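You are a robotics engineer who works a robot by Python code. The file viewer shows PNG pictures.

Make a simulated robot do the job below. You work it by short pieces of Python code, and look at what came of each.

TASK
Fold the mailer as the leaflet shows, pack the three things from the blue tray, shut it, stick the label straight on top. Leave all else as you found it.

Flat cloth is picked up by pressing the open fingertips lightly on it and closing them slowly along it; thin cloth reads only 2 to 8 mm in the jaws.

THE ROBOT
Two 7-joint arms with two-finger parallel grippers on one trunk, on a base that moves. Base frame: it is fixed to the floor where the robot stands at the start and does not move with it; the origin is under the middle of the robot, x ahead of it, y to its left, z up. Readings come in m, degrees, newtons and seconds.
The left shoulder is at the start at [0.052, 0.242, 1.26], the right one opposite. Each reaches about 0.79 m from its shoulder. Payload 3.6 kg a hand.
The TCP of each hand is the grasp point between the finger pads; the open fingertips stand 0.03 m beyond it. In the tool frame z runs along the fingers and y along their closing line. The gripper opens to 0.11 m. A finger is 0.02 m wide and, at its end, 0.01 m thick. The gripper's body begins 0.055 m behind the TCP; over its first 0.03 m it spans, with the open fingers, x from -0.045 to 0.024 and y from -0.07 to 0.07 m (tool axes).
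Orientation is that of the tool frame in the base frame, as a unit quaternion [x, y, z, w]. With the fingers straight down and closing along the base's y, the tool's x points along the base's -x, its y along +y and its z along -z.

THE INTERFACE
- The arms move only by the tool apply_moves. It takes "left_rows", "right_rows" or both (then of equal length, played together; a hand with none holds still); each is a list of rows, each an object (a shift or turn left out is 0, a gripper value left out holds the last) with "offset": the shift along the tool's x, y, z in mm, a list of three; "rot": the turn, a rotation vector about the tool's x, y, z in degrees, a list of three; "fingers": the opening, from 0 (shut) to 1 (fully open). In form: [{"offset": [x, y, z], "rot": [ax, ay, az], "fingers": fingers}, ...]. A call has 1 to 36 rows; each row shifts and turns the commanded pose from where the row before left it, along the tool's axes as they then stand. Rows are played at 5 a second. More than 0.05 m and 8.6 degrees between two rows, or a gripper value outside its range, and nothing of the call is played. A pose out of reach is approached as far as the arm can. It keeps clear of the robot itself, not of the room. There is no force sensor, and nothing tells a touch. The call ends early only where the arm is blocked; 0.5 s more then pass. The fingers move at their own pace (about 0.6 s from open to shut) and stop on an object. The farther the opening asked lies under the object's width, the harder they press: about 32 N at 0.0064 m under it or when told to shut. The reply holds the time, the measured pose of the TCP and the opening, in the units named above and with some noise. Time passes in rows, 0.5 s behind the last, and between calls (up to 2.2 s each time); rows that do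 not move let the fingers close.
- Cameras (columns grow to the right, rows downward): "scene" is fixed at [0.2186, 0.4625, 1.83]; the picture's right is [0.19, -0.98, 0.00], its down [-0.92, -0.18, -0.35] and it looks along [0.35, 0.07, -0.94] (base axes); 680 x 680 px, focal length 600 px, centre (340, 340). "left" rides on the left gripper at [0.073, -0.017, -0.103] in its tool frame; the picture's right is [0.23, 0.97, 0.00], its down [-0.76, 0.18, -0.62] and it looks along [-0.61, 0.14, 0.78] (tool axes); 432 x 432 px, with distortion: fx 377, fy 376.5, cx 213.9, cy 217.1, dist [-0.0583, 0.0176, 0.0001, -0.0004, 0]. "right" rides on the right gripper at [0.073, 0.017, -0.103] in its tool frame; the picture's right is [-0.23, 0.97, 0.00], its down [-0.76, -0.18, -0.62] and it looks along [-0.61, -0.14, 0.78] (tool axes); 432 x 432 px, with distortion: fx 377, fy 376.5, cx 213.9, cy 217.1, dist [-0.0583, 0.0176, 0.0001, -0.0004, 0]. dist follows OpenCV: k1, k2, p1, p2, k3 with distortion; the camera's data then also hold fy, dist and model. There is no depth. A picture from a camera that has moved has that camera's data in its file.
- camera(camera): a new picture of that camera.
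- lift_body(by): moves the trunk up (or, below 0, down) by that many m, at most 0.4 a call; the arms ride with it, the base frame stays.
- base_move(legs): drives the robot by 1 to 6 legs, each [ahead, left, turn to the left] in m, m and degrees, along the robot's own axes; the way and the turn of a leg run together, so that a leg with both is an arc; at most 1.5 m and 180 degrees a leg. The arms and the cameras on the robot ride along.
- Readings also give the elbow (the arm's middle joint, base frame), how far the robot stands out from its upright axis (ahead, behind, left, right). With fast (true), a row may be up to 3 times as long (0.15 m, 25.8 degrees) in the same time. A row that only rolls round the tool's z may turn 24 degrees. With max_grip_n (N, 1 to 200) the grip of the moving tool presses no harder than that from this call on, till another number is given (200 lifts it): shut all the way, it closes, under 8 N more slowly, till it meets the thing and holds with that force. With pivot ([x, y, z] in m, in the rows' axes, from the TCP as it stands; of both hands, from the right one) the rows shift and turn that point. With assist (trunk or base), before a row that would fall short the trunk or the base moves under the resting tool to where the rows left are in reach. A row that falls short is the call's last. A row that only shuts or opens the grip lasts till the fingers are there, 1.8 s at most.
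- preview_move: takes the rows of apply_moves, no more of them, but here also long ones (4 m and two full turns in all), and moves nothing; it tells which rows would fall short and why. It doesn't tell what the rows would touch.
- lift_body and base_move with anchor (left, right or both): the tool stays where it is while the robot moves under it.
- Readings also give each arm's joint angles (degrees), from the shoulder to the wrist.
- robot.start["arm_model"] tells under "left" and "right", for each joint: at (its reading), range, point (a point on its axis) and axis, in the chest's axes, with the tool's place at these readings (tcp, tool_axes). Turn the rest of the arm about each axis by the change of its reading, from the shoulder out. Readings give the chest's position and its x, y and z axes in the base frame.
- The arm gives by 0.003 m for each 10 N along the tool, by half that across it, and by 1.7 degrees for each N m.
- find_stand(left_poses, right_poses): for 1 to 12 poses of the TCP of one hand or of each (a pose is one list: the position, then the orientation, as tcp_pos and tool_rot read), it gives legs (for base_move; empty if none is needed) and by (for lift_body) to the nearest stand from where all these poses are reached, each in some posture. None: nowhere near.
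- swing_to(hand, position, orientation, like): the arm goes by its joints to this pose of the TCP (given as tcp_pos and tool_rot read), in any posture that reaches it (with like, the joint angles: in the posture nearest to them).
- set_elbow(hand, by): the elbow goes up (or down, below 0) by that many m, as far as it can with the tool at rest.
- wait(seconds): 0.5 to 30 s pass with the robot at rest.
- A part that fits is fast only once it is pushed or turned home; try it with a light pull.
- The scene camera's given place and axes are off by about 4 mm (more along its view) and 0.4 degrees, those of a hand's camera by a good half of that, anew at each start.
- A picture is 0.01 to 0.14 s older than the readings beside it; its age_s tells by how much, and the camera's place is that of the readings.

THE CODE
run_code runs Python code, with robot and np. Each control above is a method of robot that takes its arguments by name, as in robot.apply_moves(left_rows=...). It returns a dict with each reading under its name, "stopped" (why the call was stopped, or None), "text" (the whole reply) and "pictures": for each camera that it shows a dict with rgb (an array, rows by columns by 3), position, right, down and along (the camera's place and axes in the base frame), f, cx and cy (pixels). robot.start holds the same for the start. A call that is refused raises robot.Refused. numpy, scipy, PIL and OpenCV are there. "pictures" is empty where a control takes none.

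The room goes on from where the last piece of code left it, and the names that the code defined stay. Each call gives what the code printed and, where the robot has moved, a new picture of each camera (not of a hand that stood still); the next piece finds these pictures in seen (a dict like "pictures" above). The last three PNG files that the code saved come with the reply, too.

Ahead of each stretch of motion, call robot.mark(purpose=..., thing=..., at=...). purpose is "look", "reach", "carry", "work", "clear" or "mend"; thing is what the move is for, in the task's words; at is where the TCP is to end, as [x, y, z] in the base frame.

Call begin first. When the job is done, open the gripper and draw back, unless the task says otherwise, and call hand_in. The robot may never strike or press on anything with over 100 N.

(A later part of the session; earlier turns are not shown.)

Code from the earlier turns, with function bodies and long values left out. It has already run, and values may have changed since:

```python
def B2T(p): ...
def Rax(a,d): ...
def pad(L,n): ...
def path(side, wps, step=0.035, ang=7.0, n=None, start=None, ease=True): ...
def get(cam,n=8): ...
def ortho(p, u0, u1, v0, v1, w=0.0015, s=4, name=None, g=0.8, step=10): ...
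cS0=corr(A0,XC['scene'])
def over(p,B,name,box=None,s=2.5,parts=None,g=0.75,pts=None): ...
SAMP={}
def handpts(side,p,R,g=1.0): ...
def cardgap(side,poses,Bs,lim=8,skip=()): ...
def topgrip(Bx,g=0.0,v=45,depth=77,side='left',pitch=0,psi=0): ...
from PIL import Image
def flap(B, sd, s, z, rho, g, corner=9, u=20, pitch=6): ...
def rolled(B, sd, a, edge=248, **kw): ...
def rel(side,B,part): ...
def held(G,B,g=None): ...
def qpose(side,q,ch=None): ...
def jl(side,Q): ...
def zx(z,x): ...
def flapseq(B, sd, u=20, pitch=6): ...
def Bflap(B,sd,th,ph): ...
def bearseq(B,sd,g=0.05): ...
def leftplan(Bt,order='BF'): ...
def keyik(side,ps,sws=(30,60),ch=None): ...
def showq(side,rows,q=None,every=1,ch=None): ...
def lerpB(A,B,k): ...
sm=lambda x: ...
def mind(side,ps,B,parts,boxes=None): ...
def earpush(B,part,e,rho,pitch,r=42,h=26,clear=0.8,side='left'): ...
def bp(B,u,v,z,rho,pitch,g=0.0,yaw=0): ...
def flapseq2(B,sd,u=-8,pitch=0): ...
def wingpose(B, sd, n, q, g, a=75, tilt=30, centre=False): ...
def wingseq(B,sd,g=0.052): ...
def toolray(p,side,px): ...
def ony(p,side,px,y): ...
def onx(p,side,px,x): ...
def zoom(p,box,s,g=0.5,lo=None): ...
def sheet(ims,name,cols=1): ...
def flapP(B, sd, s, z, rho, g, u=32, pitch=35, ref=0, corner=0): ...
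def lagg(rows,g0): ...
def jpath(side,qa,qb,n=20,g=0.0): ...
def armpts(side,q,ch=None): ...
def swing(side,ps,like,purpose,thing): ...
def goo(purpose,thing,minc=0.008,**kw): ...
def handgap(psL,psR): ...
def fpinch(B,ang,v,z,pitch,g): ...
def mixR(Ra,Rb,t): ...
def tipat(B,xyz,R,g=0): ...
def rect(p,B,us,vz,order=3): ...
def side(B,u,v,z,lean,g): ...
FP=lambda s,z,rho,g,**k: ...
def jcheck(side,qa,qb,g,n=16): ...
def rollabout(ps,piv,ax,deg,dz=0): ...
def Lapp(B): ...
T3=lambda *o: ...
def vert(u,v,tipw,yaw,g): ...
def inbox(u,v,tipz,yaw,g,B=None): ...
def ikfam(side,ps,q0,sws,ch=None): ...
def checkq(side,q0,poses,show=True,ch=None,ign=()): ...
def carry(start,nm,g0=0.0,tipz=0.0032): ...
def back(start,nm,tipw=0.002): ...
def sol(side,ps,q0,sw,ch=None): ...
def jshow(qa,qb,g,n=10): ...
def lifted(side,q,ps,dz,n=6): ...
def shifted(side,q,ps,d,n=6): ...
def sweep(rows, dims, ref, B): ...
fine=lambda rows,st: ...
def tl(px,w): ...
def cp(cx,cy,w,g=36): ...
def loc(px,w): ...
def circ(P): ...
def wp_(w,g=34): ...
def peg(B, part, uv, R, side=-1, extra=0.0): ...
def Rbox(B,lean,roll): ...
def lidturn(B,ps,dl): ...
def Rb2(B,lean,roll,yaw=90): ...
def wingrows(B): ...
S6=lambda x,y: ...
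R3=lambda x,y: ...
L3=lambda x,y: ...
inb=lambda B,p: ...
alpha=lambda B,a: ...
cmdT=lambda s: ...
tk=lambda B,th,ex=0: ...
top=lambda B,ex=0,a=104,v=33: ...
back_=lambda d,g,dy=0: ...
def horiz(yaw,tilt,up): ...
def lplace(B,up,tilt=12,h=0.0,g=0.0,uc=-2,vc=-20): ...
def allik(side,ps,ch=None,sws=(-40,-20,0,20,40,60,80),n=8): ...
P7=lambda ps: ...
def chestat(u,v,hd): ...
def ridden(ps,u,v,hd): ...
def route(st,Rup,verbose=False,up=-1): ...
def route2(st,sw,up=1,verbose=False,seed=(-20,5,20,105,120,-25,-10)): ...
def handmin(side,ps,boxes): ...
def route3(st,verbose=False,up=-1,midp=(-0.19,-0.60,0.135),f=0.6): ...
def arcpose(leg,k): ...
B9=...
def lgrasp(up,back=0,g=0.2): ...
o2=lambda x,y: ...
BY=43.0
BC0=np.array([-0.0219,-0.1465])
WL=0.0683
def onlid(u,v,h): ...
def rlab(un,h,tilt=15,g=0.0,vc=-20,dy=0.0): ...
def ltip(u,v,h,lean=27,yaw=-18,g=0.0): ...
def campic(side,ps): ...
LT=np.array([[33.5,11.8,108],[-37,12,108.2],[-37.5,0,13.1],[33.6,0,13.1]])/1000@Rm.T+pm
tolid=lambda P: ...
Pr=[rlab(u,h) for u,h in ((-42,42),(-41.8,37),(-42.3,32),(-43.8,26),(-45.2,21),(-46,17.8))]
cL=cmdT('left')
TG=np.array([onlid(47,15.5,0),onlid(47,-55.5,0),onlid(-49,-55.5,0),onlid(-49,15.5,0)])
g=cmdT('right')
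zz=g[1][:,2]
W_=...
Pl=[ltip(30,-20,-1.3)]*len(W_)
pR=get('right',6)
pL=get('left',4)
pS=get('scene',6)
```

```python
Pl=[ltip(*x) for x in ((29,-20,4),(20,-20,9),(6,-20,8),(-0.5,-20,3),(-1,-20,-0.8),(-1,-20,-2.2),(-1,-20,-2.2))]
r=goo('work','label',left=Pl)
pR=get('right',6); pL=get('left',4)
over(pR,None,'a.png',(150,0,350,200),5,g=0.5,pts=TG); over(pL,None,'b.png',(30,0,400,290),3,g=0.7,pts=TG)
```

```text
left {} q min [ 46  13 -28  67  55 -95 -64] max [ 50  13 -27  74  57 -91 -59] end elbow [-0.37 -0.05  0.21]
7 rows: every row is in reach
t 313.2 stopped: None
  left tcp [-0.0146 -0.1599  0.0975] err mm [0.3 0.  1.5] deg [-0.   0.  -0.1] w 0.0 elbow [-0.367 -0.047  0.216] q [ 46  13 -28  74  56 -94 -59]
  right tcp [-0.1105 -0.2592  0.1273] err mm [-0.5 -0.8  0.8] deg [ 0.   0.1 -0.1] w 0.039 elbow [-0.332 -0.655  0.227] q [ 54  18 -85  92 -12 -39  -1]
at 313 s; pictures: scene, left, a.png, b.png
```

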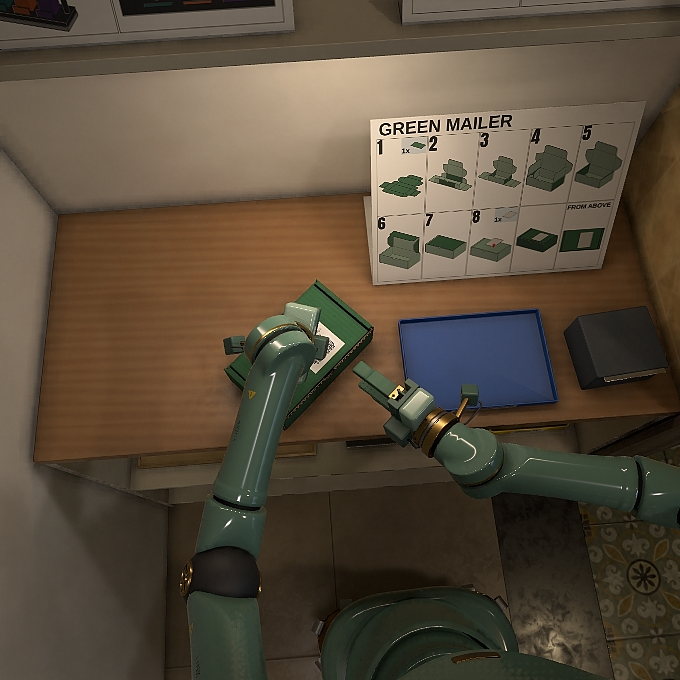

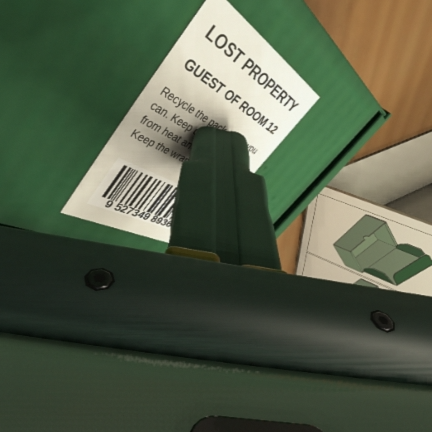

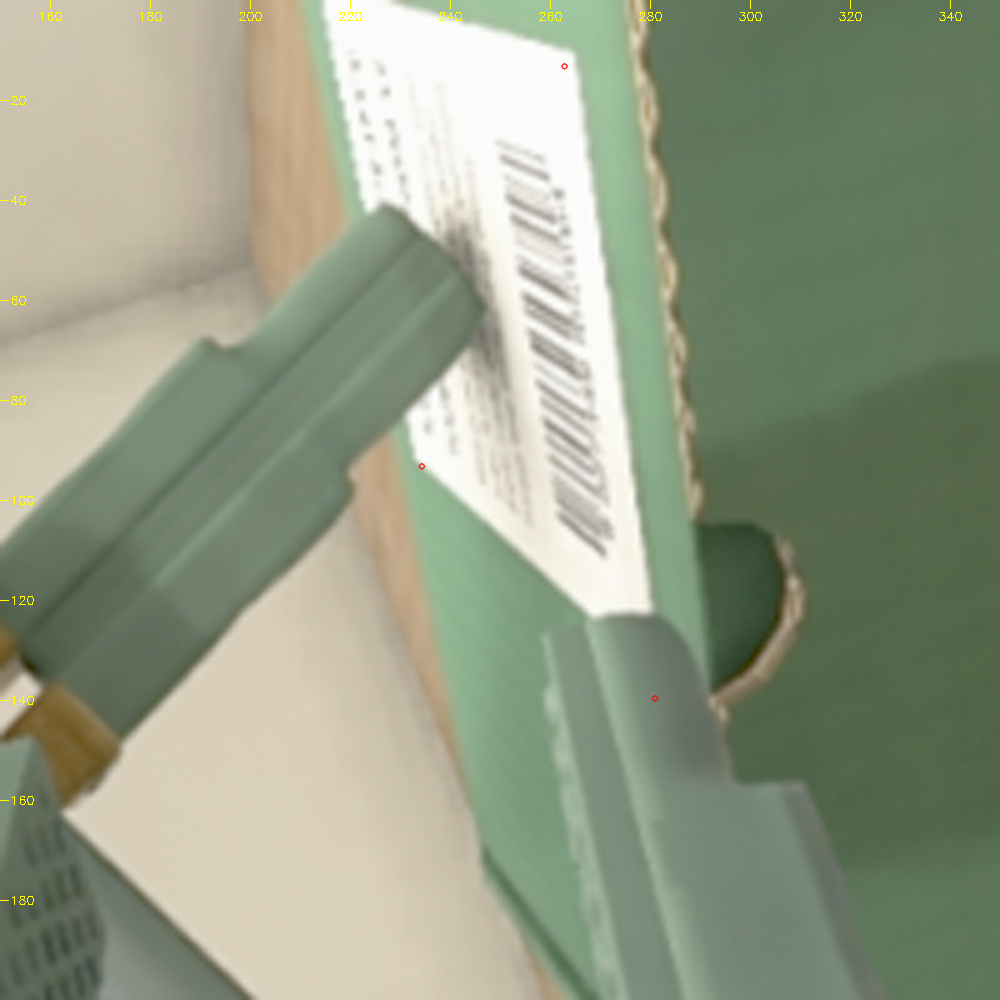

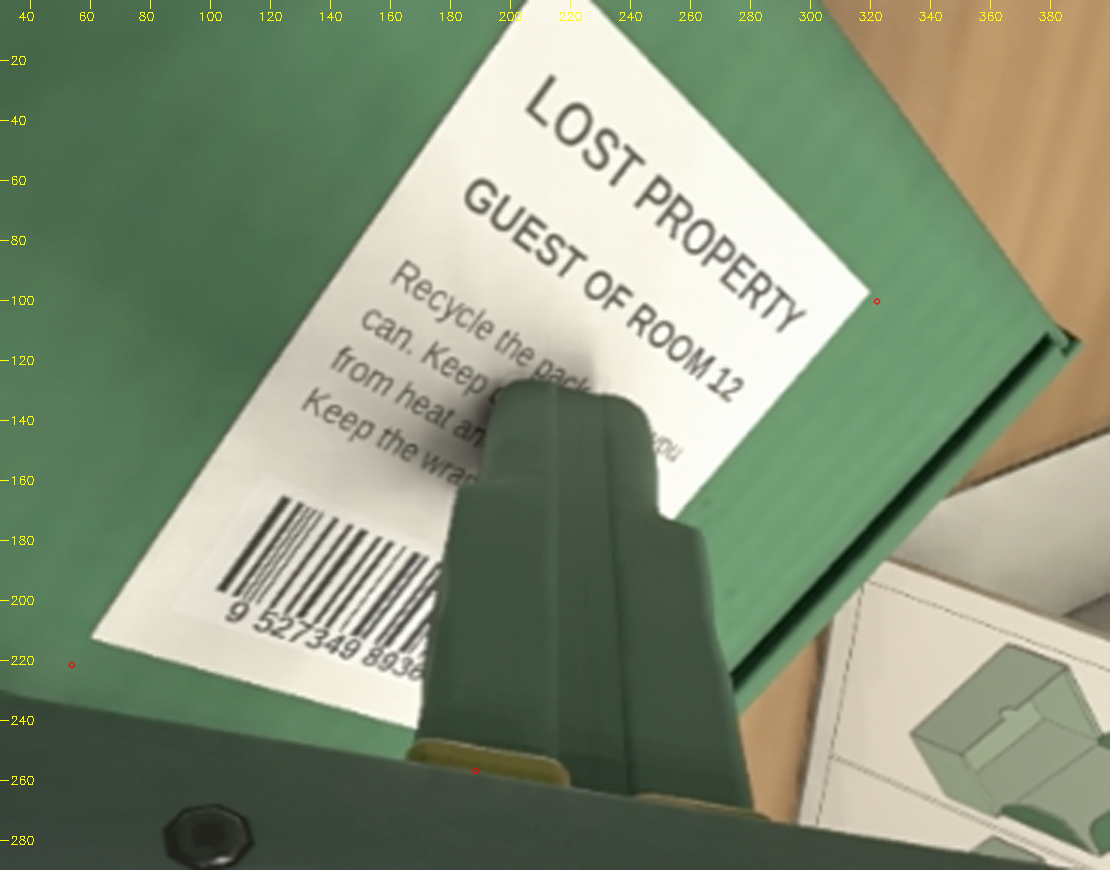

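```python
Pl=[ltip(*x) for x in ((-2,-20,3),(-11,-20,8),(-26,-20,7),(-32.5,-20,2),(-33,-20,-1.6),(-33,-20,-3.0),(-33,-20,-3.0))]
print([handgap(p,cmdT('right'))[0] for p in Pl])
r=goo('work','label',left=Pl)
pR2_=get('right',6); pL=get('left',4)
sheet([zoom(pR,(190,0,330,200),4,0.5),zoom(pR2_,(190,0,330,200),4,0.5)],'a.png',2); over(pL,None,'b.png',(30,0,400,290),3,g=0.7,pts=TG)
```

```text
[41, 33, 20, 14, 15, 15, 15]
left {} q min [ 42  13 -29  75  55 -99 -58] max [ 46  13 -28  81  56 -95 -53] end elbow [-0.38 -0.05  0.2 ]
7 rows: every row is in reach
t 314.7 stopped: None
  left tcp [-0.038  -0.1819  0.0962] err mm [ 0.4 -0.2  1. ] deg [-0.   0.  -0.1] w 0.0 elbow [-0.381 -0.047  0.198] q [ 42  13 -29  81  55 -98 -53]
  right tcp [-0.1104 -0.2594  0.1272] err mm [-0.5 -0.9  0.7] deg [ 0.   0.1 -0.1] w 0.039 elbow [-0.332 -0.655  0.227] q [ 54  18 -85  92 -12 -39  -1]
at 315 s; pictures: scene, left, a.png, b.png
```

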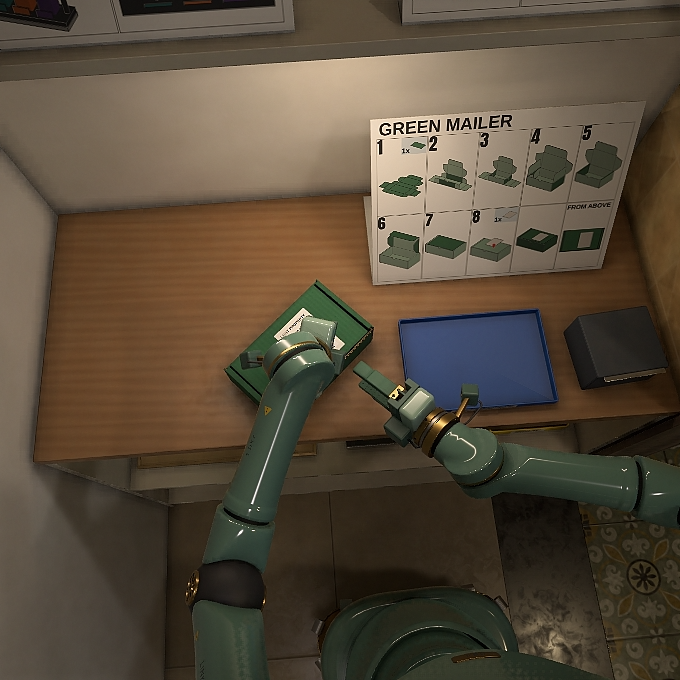

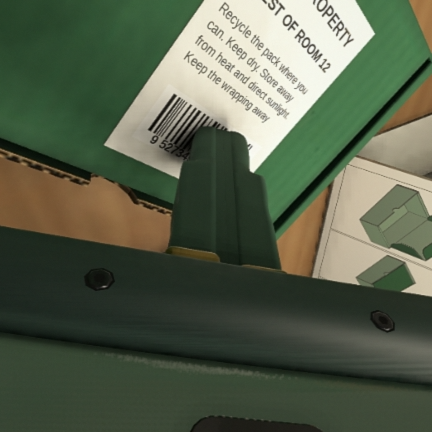

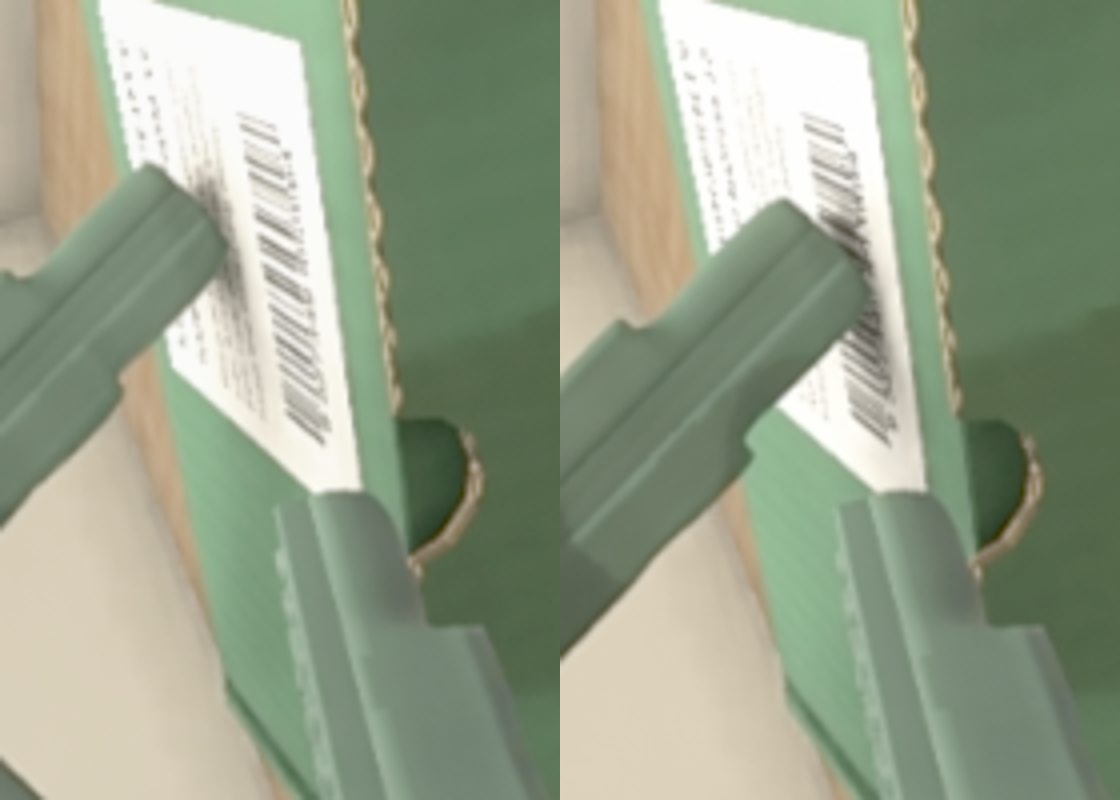

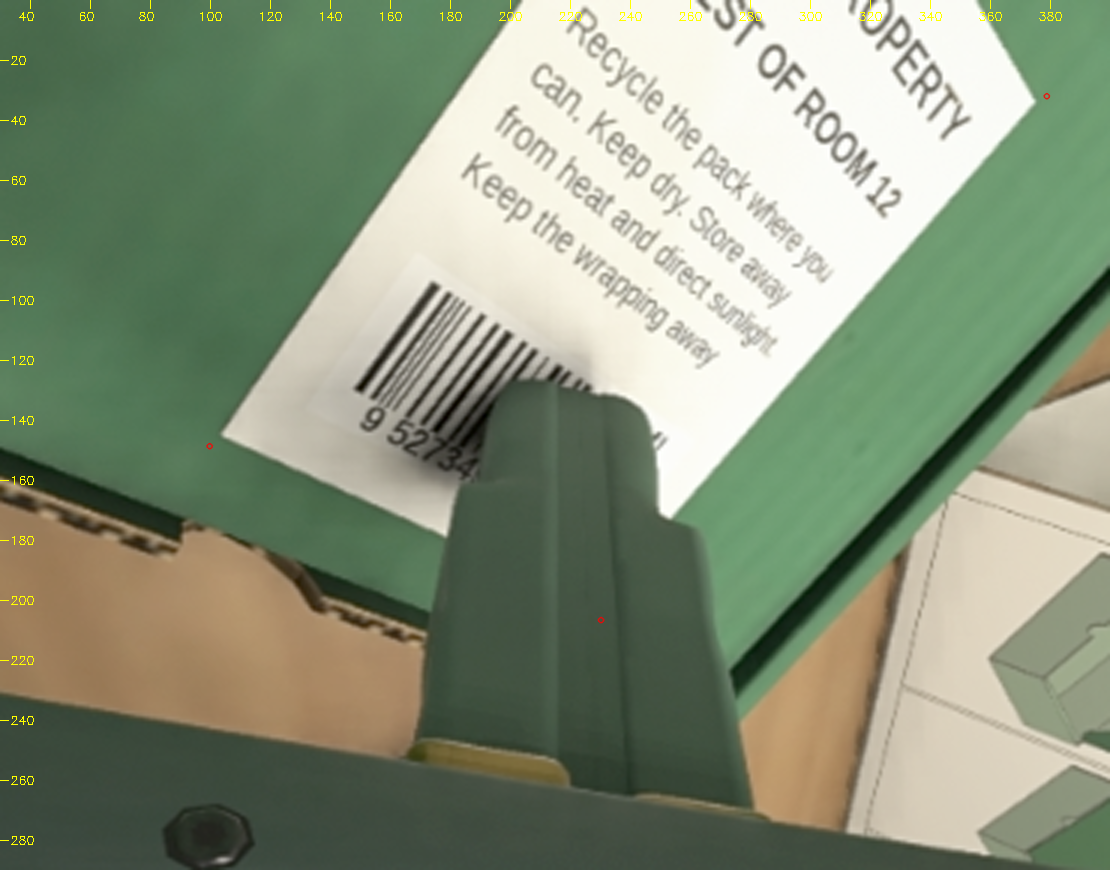

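```python
cL=cmdT('left'); g=cmdT('right')
Pl=path('left',[(cL[0]+[-0.004,0.004,0.025],cL[1],0.0),(cL[0]+[-0.05,0.06,0.075],cL[1],0.5),(cL[0]+[-0.12,0.15,0.09],horiz(-15,52,1),1.0)],start=cL,step=0.04)
Pr=path('right',[(g[0]+[-0.06,-0.07,0.04],horiz(35,15,-1),1.0)],start=g,n=len(Pl))
print([handgap(a,b)[0] for a,b in zip(Pl,Pr)]); cardgap('left',Pl[1:],B9,lim=15)
r=goo('clear','mailer',left=Pl,right=Pr)
pS=get('scene',12); pR=get('right',6); pL=get('left',6)
ortho(pS,-160,120,-290,-10,w=0.068,s=3.6,name='a.png',g=0.6,step=20); over(pR,None,'b.png',(0,0,432,280),2.5,g=0.6); over(pL,None,'c.png',(0,0,432,280),2.5,g=0.6)
```

```text
[20, 40, 75, 108, 141, 178, 213, 230]
left {} q min [  18   13  -28   83   57 -120  -52] max [  43   34   -2  121   74 -101  -42] end elbow [-0.51  0.07  0.18]
right {'tray': (0.056, 0, 18)} q min [ 47  19 -85  93 -12 -61  -1] max [ 54  30 -81 117  -5 -41   0] end elbow [-0.37 -0.72  0.22]
8 rows: every row is in reach
t 316.8 stopped: None
  left tcp [-0.1576 -0.0314  0.185 ] err mm [ 0.8  0.3 -0.2] deg [-0.1 -0.2 -0.2] w 0.1097 elbow [-0.505  0.063  0.181] q [  17   33   -1  121   74 -108  -52]
  right tcp [-0.1698 -0.3313  0.1661] err mm [ 0.2 -2.9 -0.4] deg [-0.1  0.1  0.5] w 0.11 elbow [-0.366 -0.721  0.222] q [ 48  31 -82 118  -6 -61   1]
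at 317 s; pictures: scene, right, left, a.png, b.png, c.png
```

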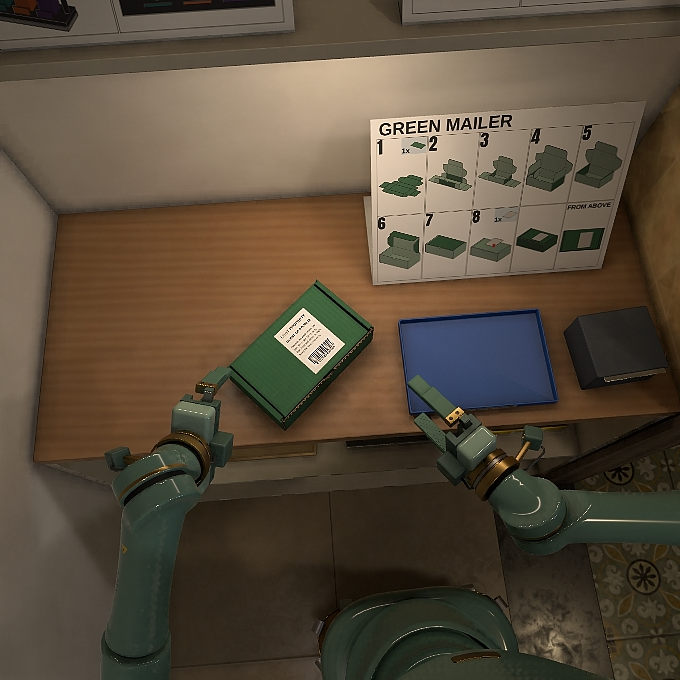

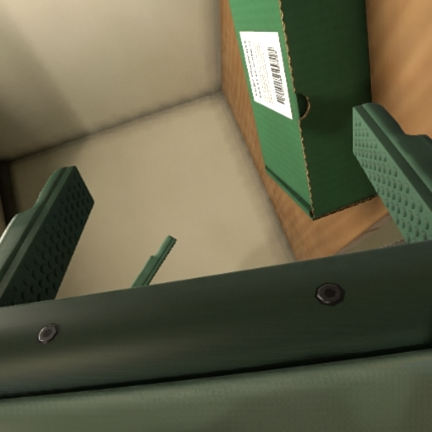

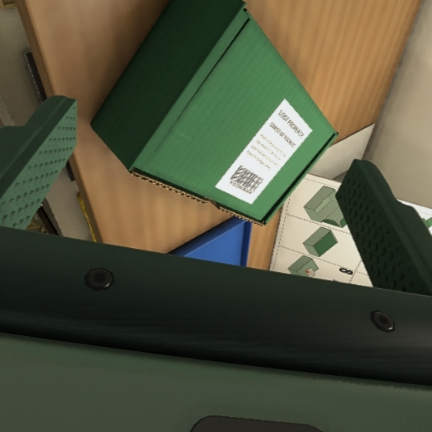

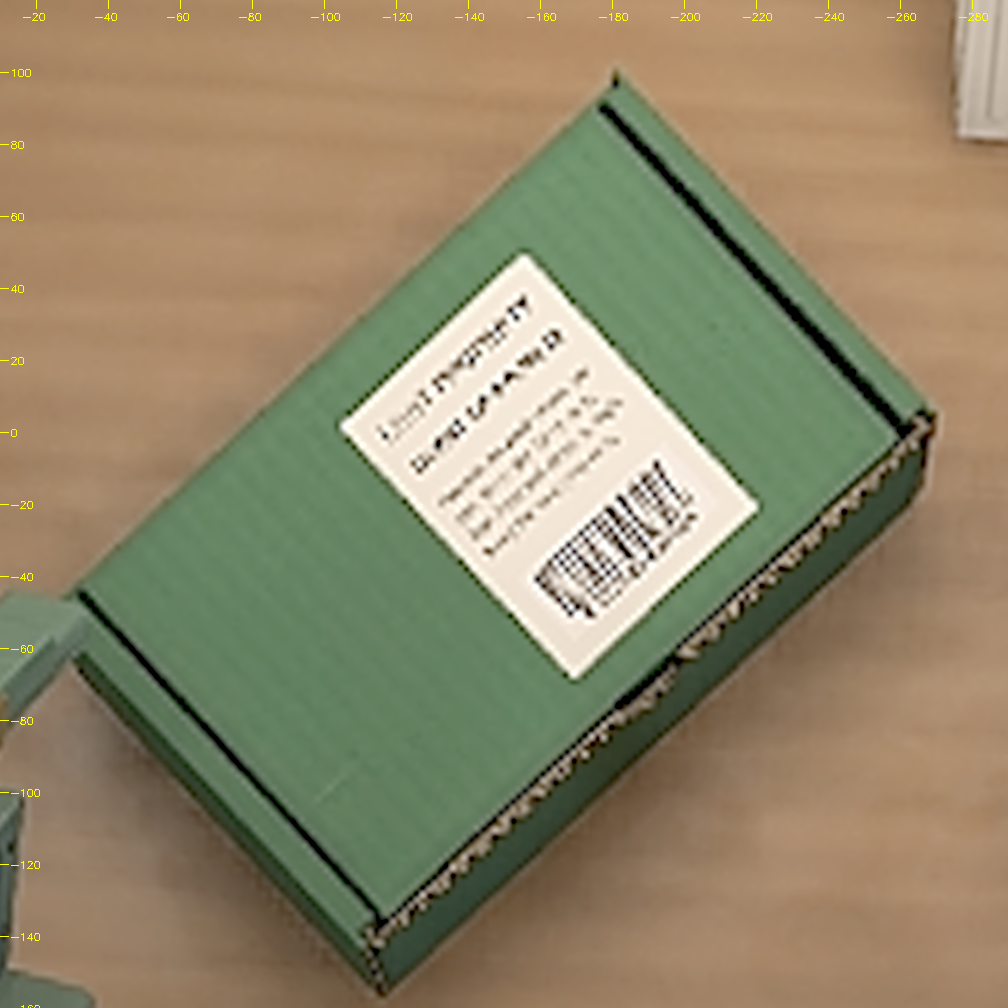

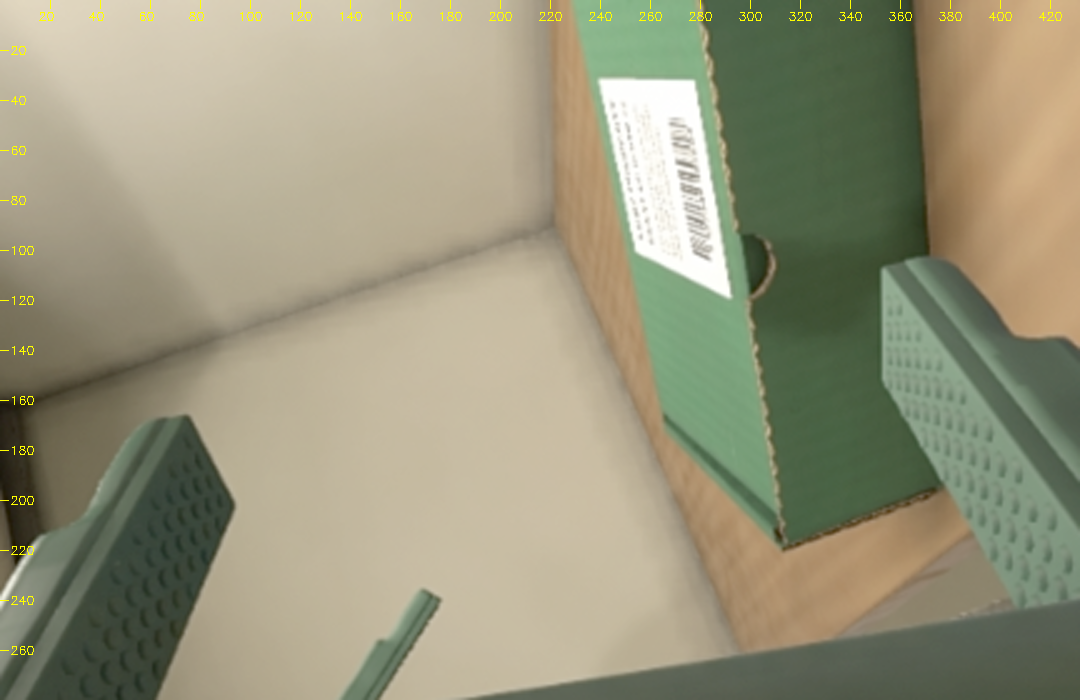

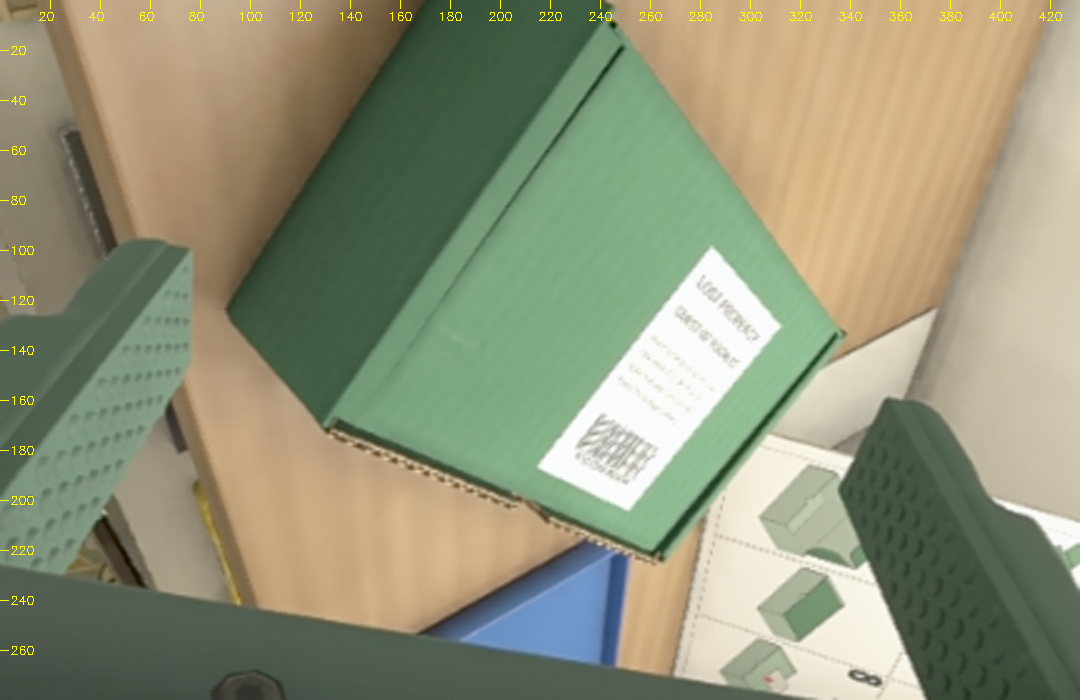

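```python
q=np.array([(340,426),(524,252),(759,508),(574,680)],float); P=np.c_[(120-q[:,1]/3.6)/1000,(-10-q[:,0]/3.6)/1000,np.full(4,WL)]; Lq=tolid(P)[:,:2]
print(Lq.round(1),'centre',Lq.mean(0).round(1),'turn',np.degrees(np.arctan2(*((Lq[0]+Lq[1]-Lq[2]-Lq[3])[::-1]))).round(2))
sheet([zoom(cS0,(340,90,680,470),1.6,0.7),zoom(pS,(340,90,680,470),1.6,0.7)],'a.png',2)
Image.fromarray((255*((cS0['rgb']/2.+pS['rgb']/2.)/255)**0.7).astype(np.uint8)).resize((1020,1020),Image.BICUBIC).save('b.png')
for s in ('left','right'): cardgap(s,[cmdT(s)],B9,lim=80,skip=[k for k in SAMP if k not in ('lid','front','outL','outR')])
```

```text
[[ 45.9  14.7]
 [ 46.4 -55.7]
 [-50.1 -54.9]
 [-50.   15.3]] centre [ -2.  -20.2] turn -0.4
at 317 s; pictures: a.png, b.png
```

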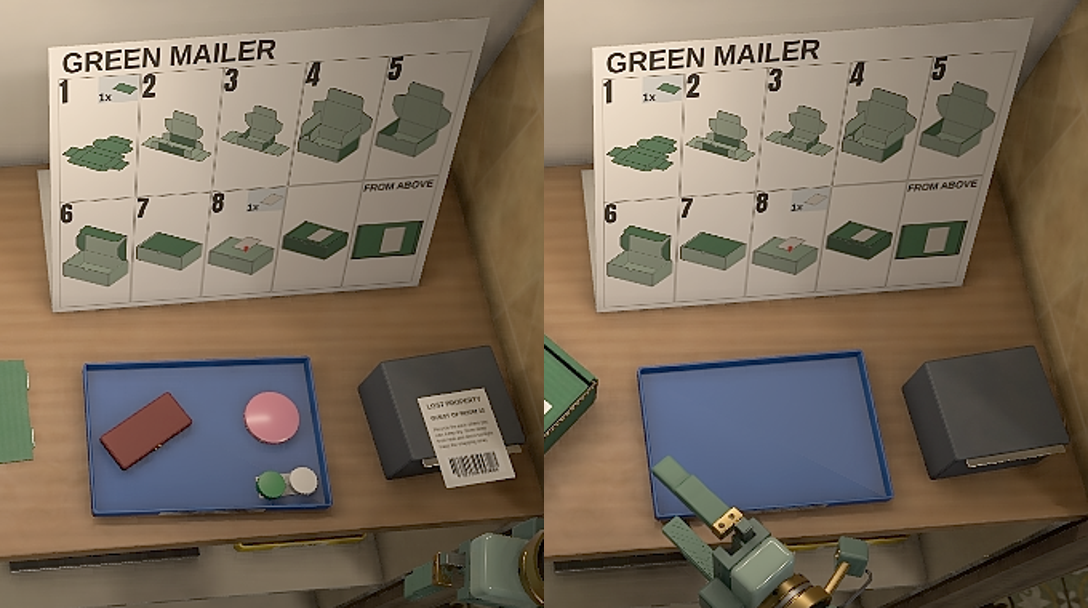

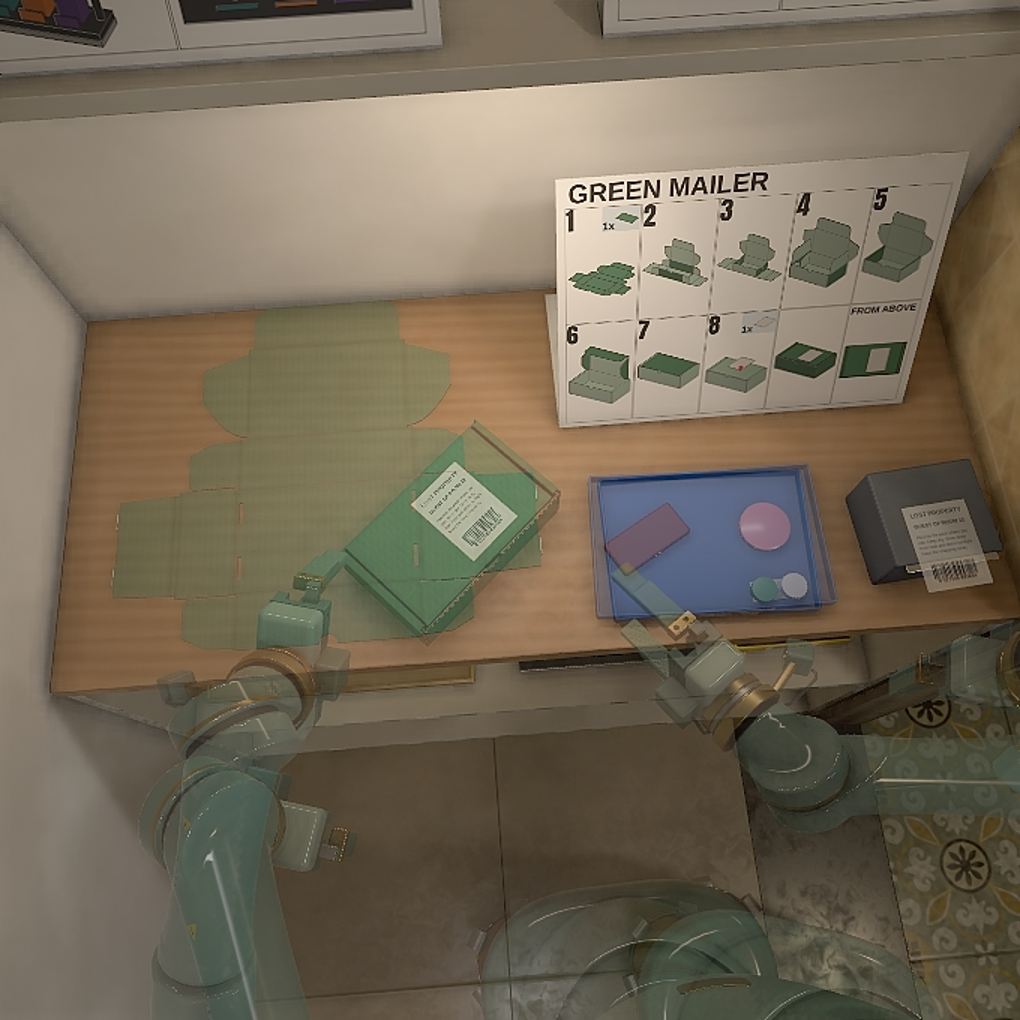

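Request:
hand_in()

```text
Handed in.
```

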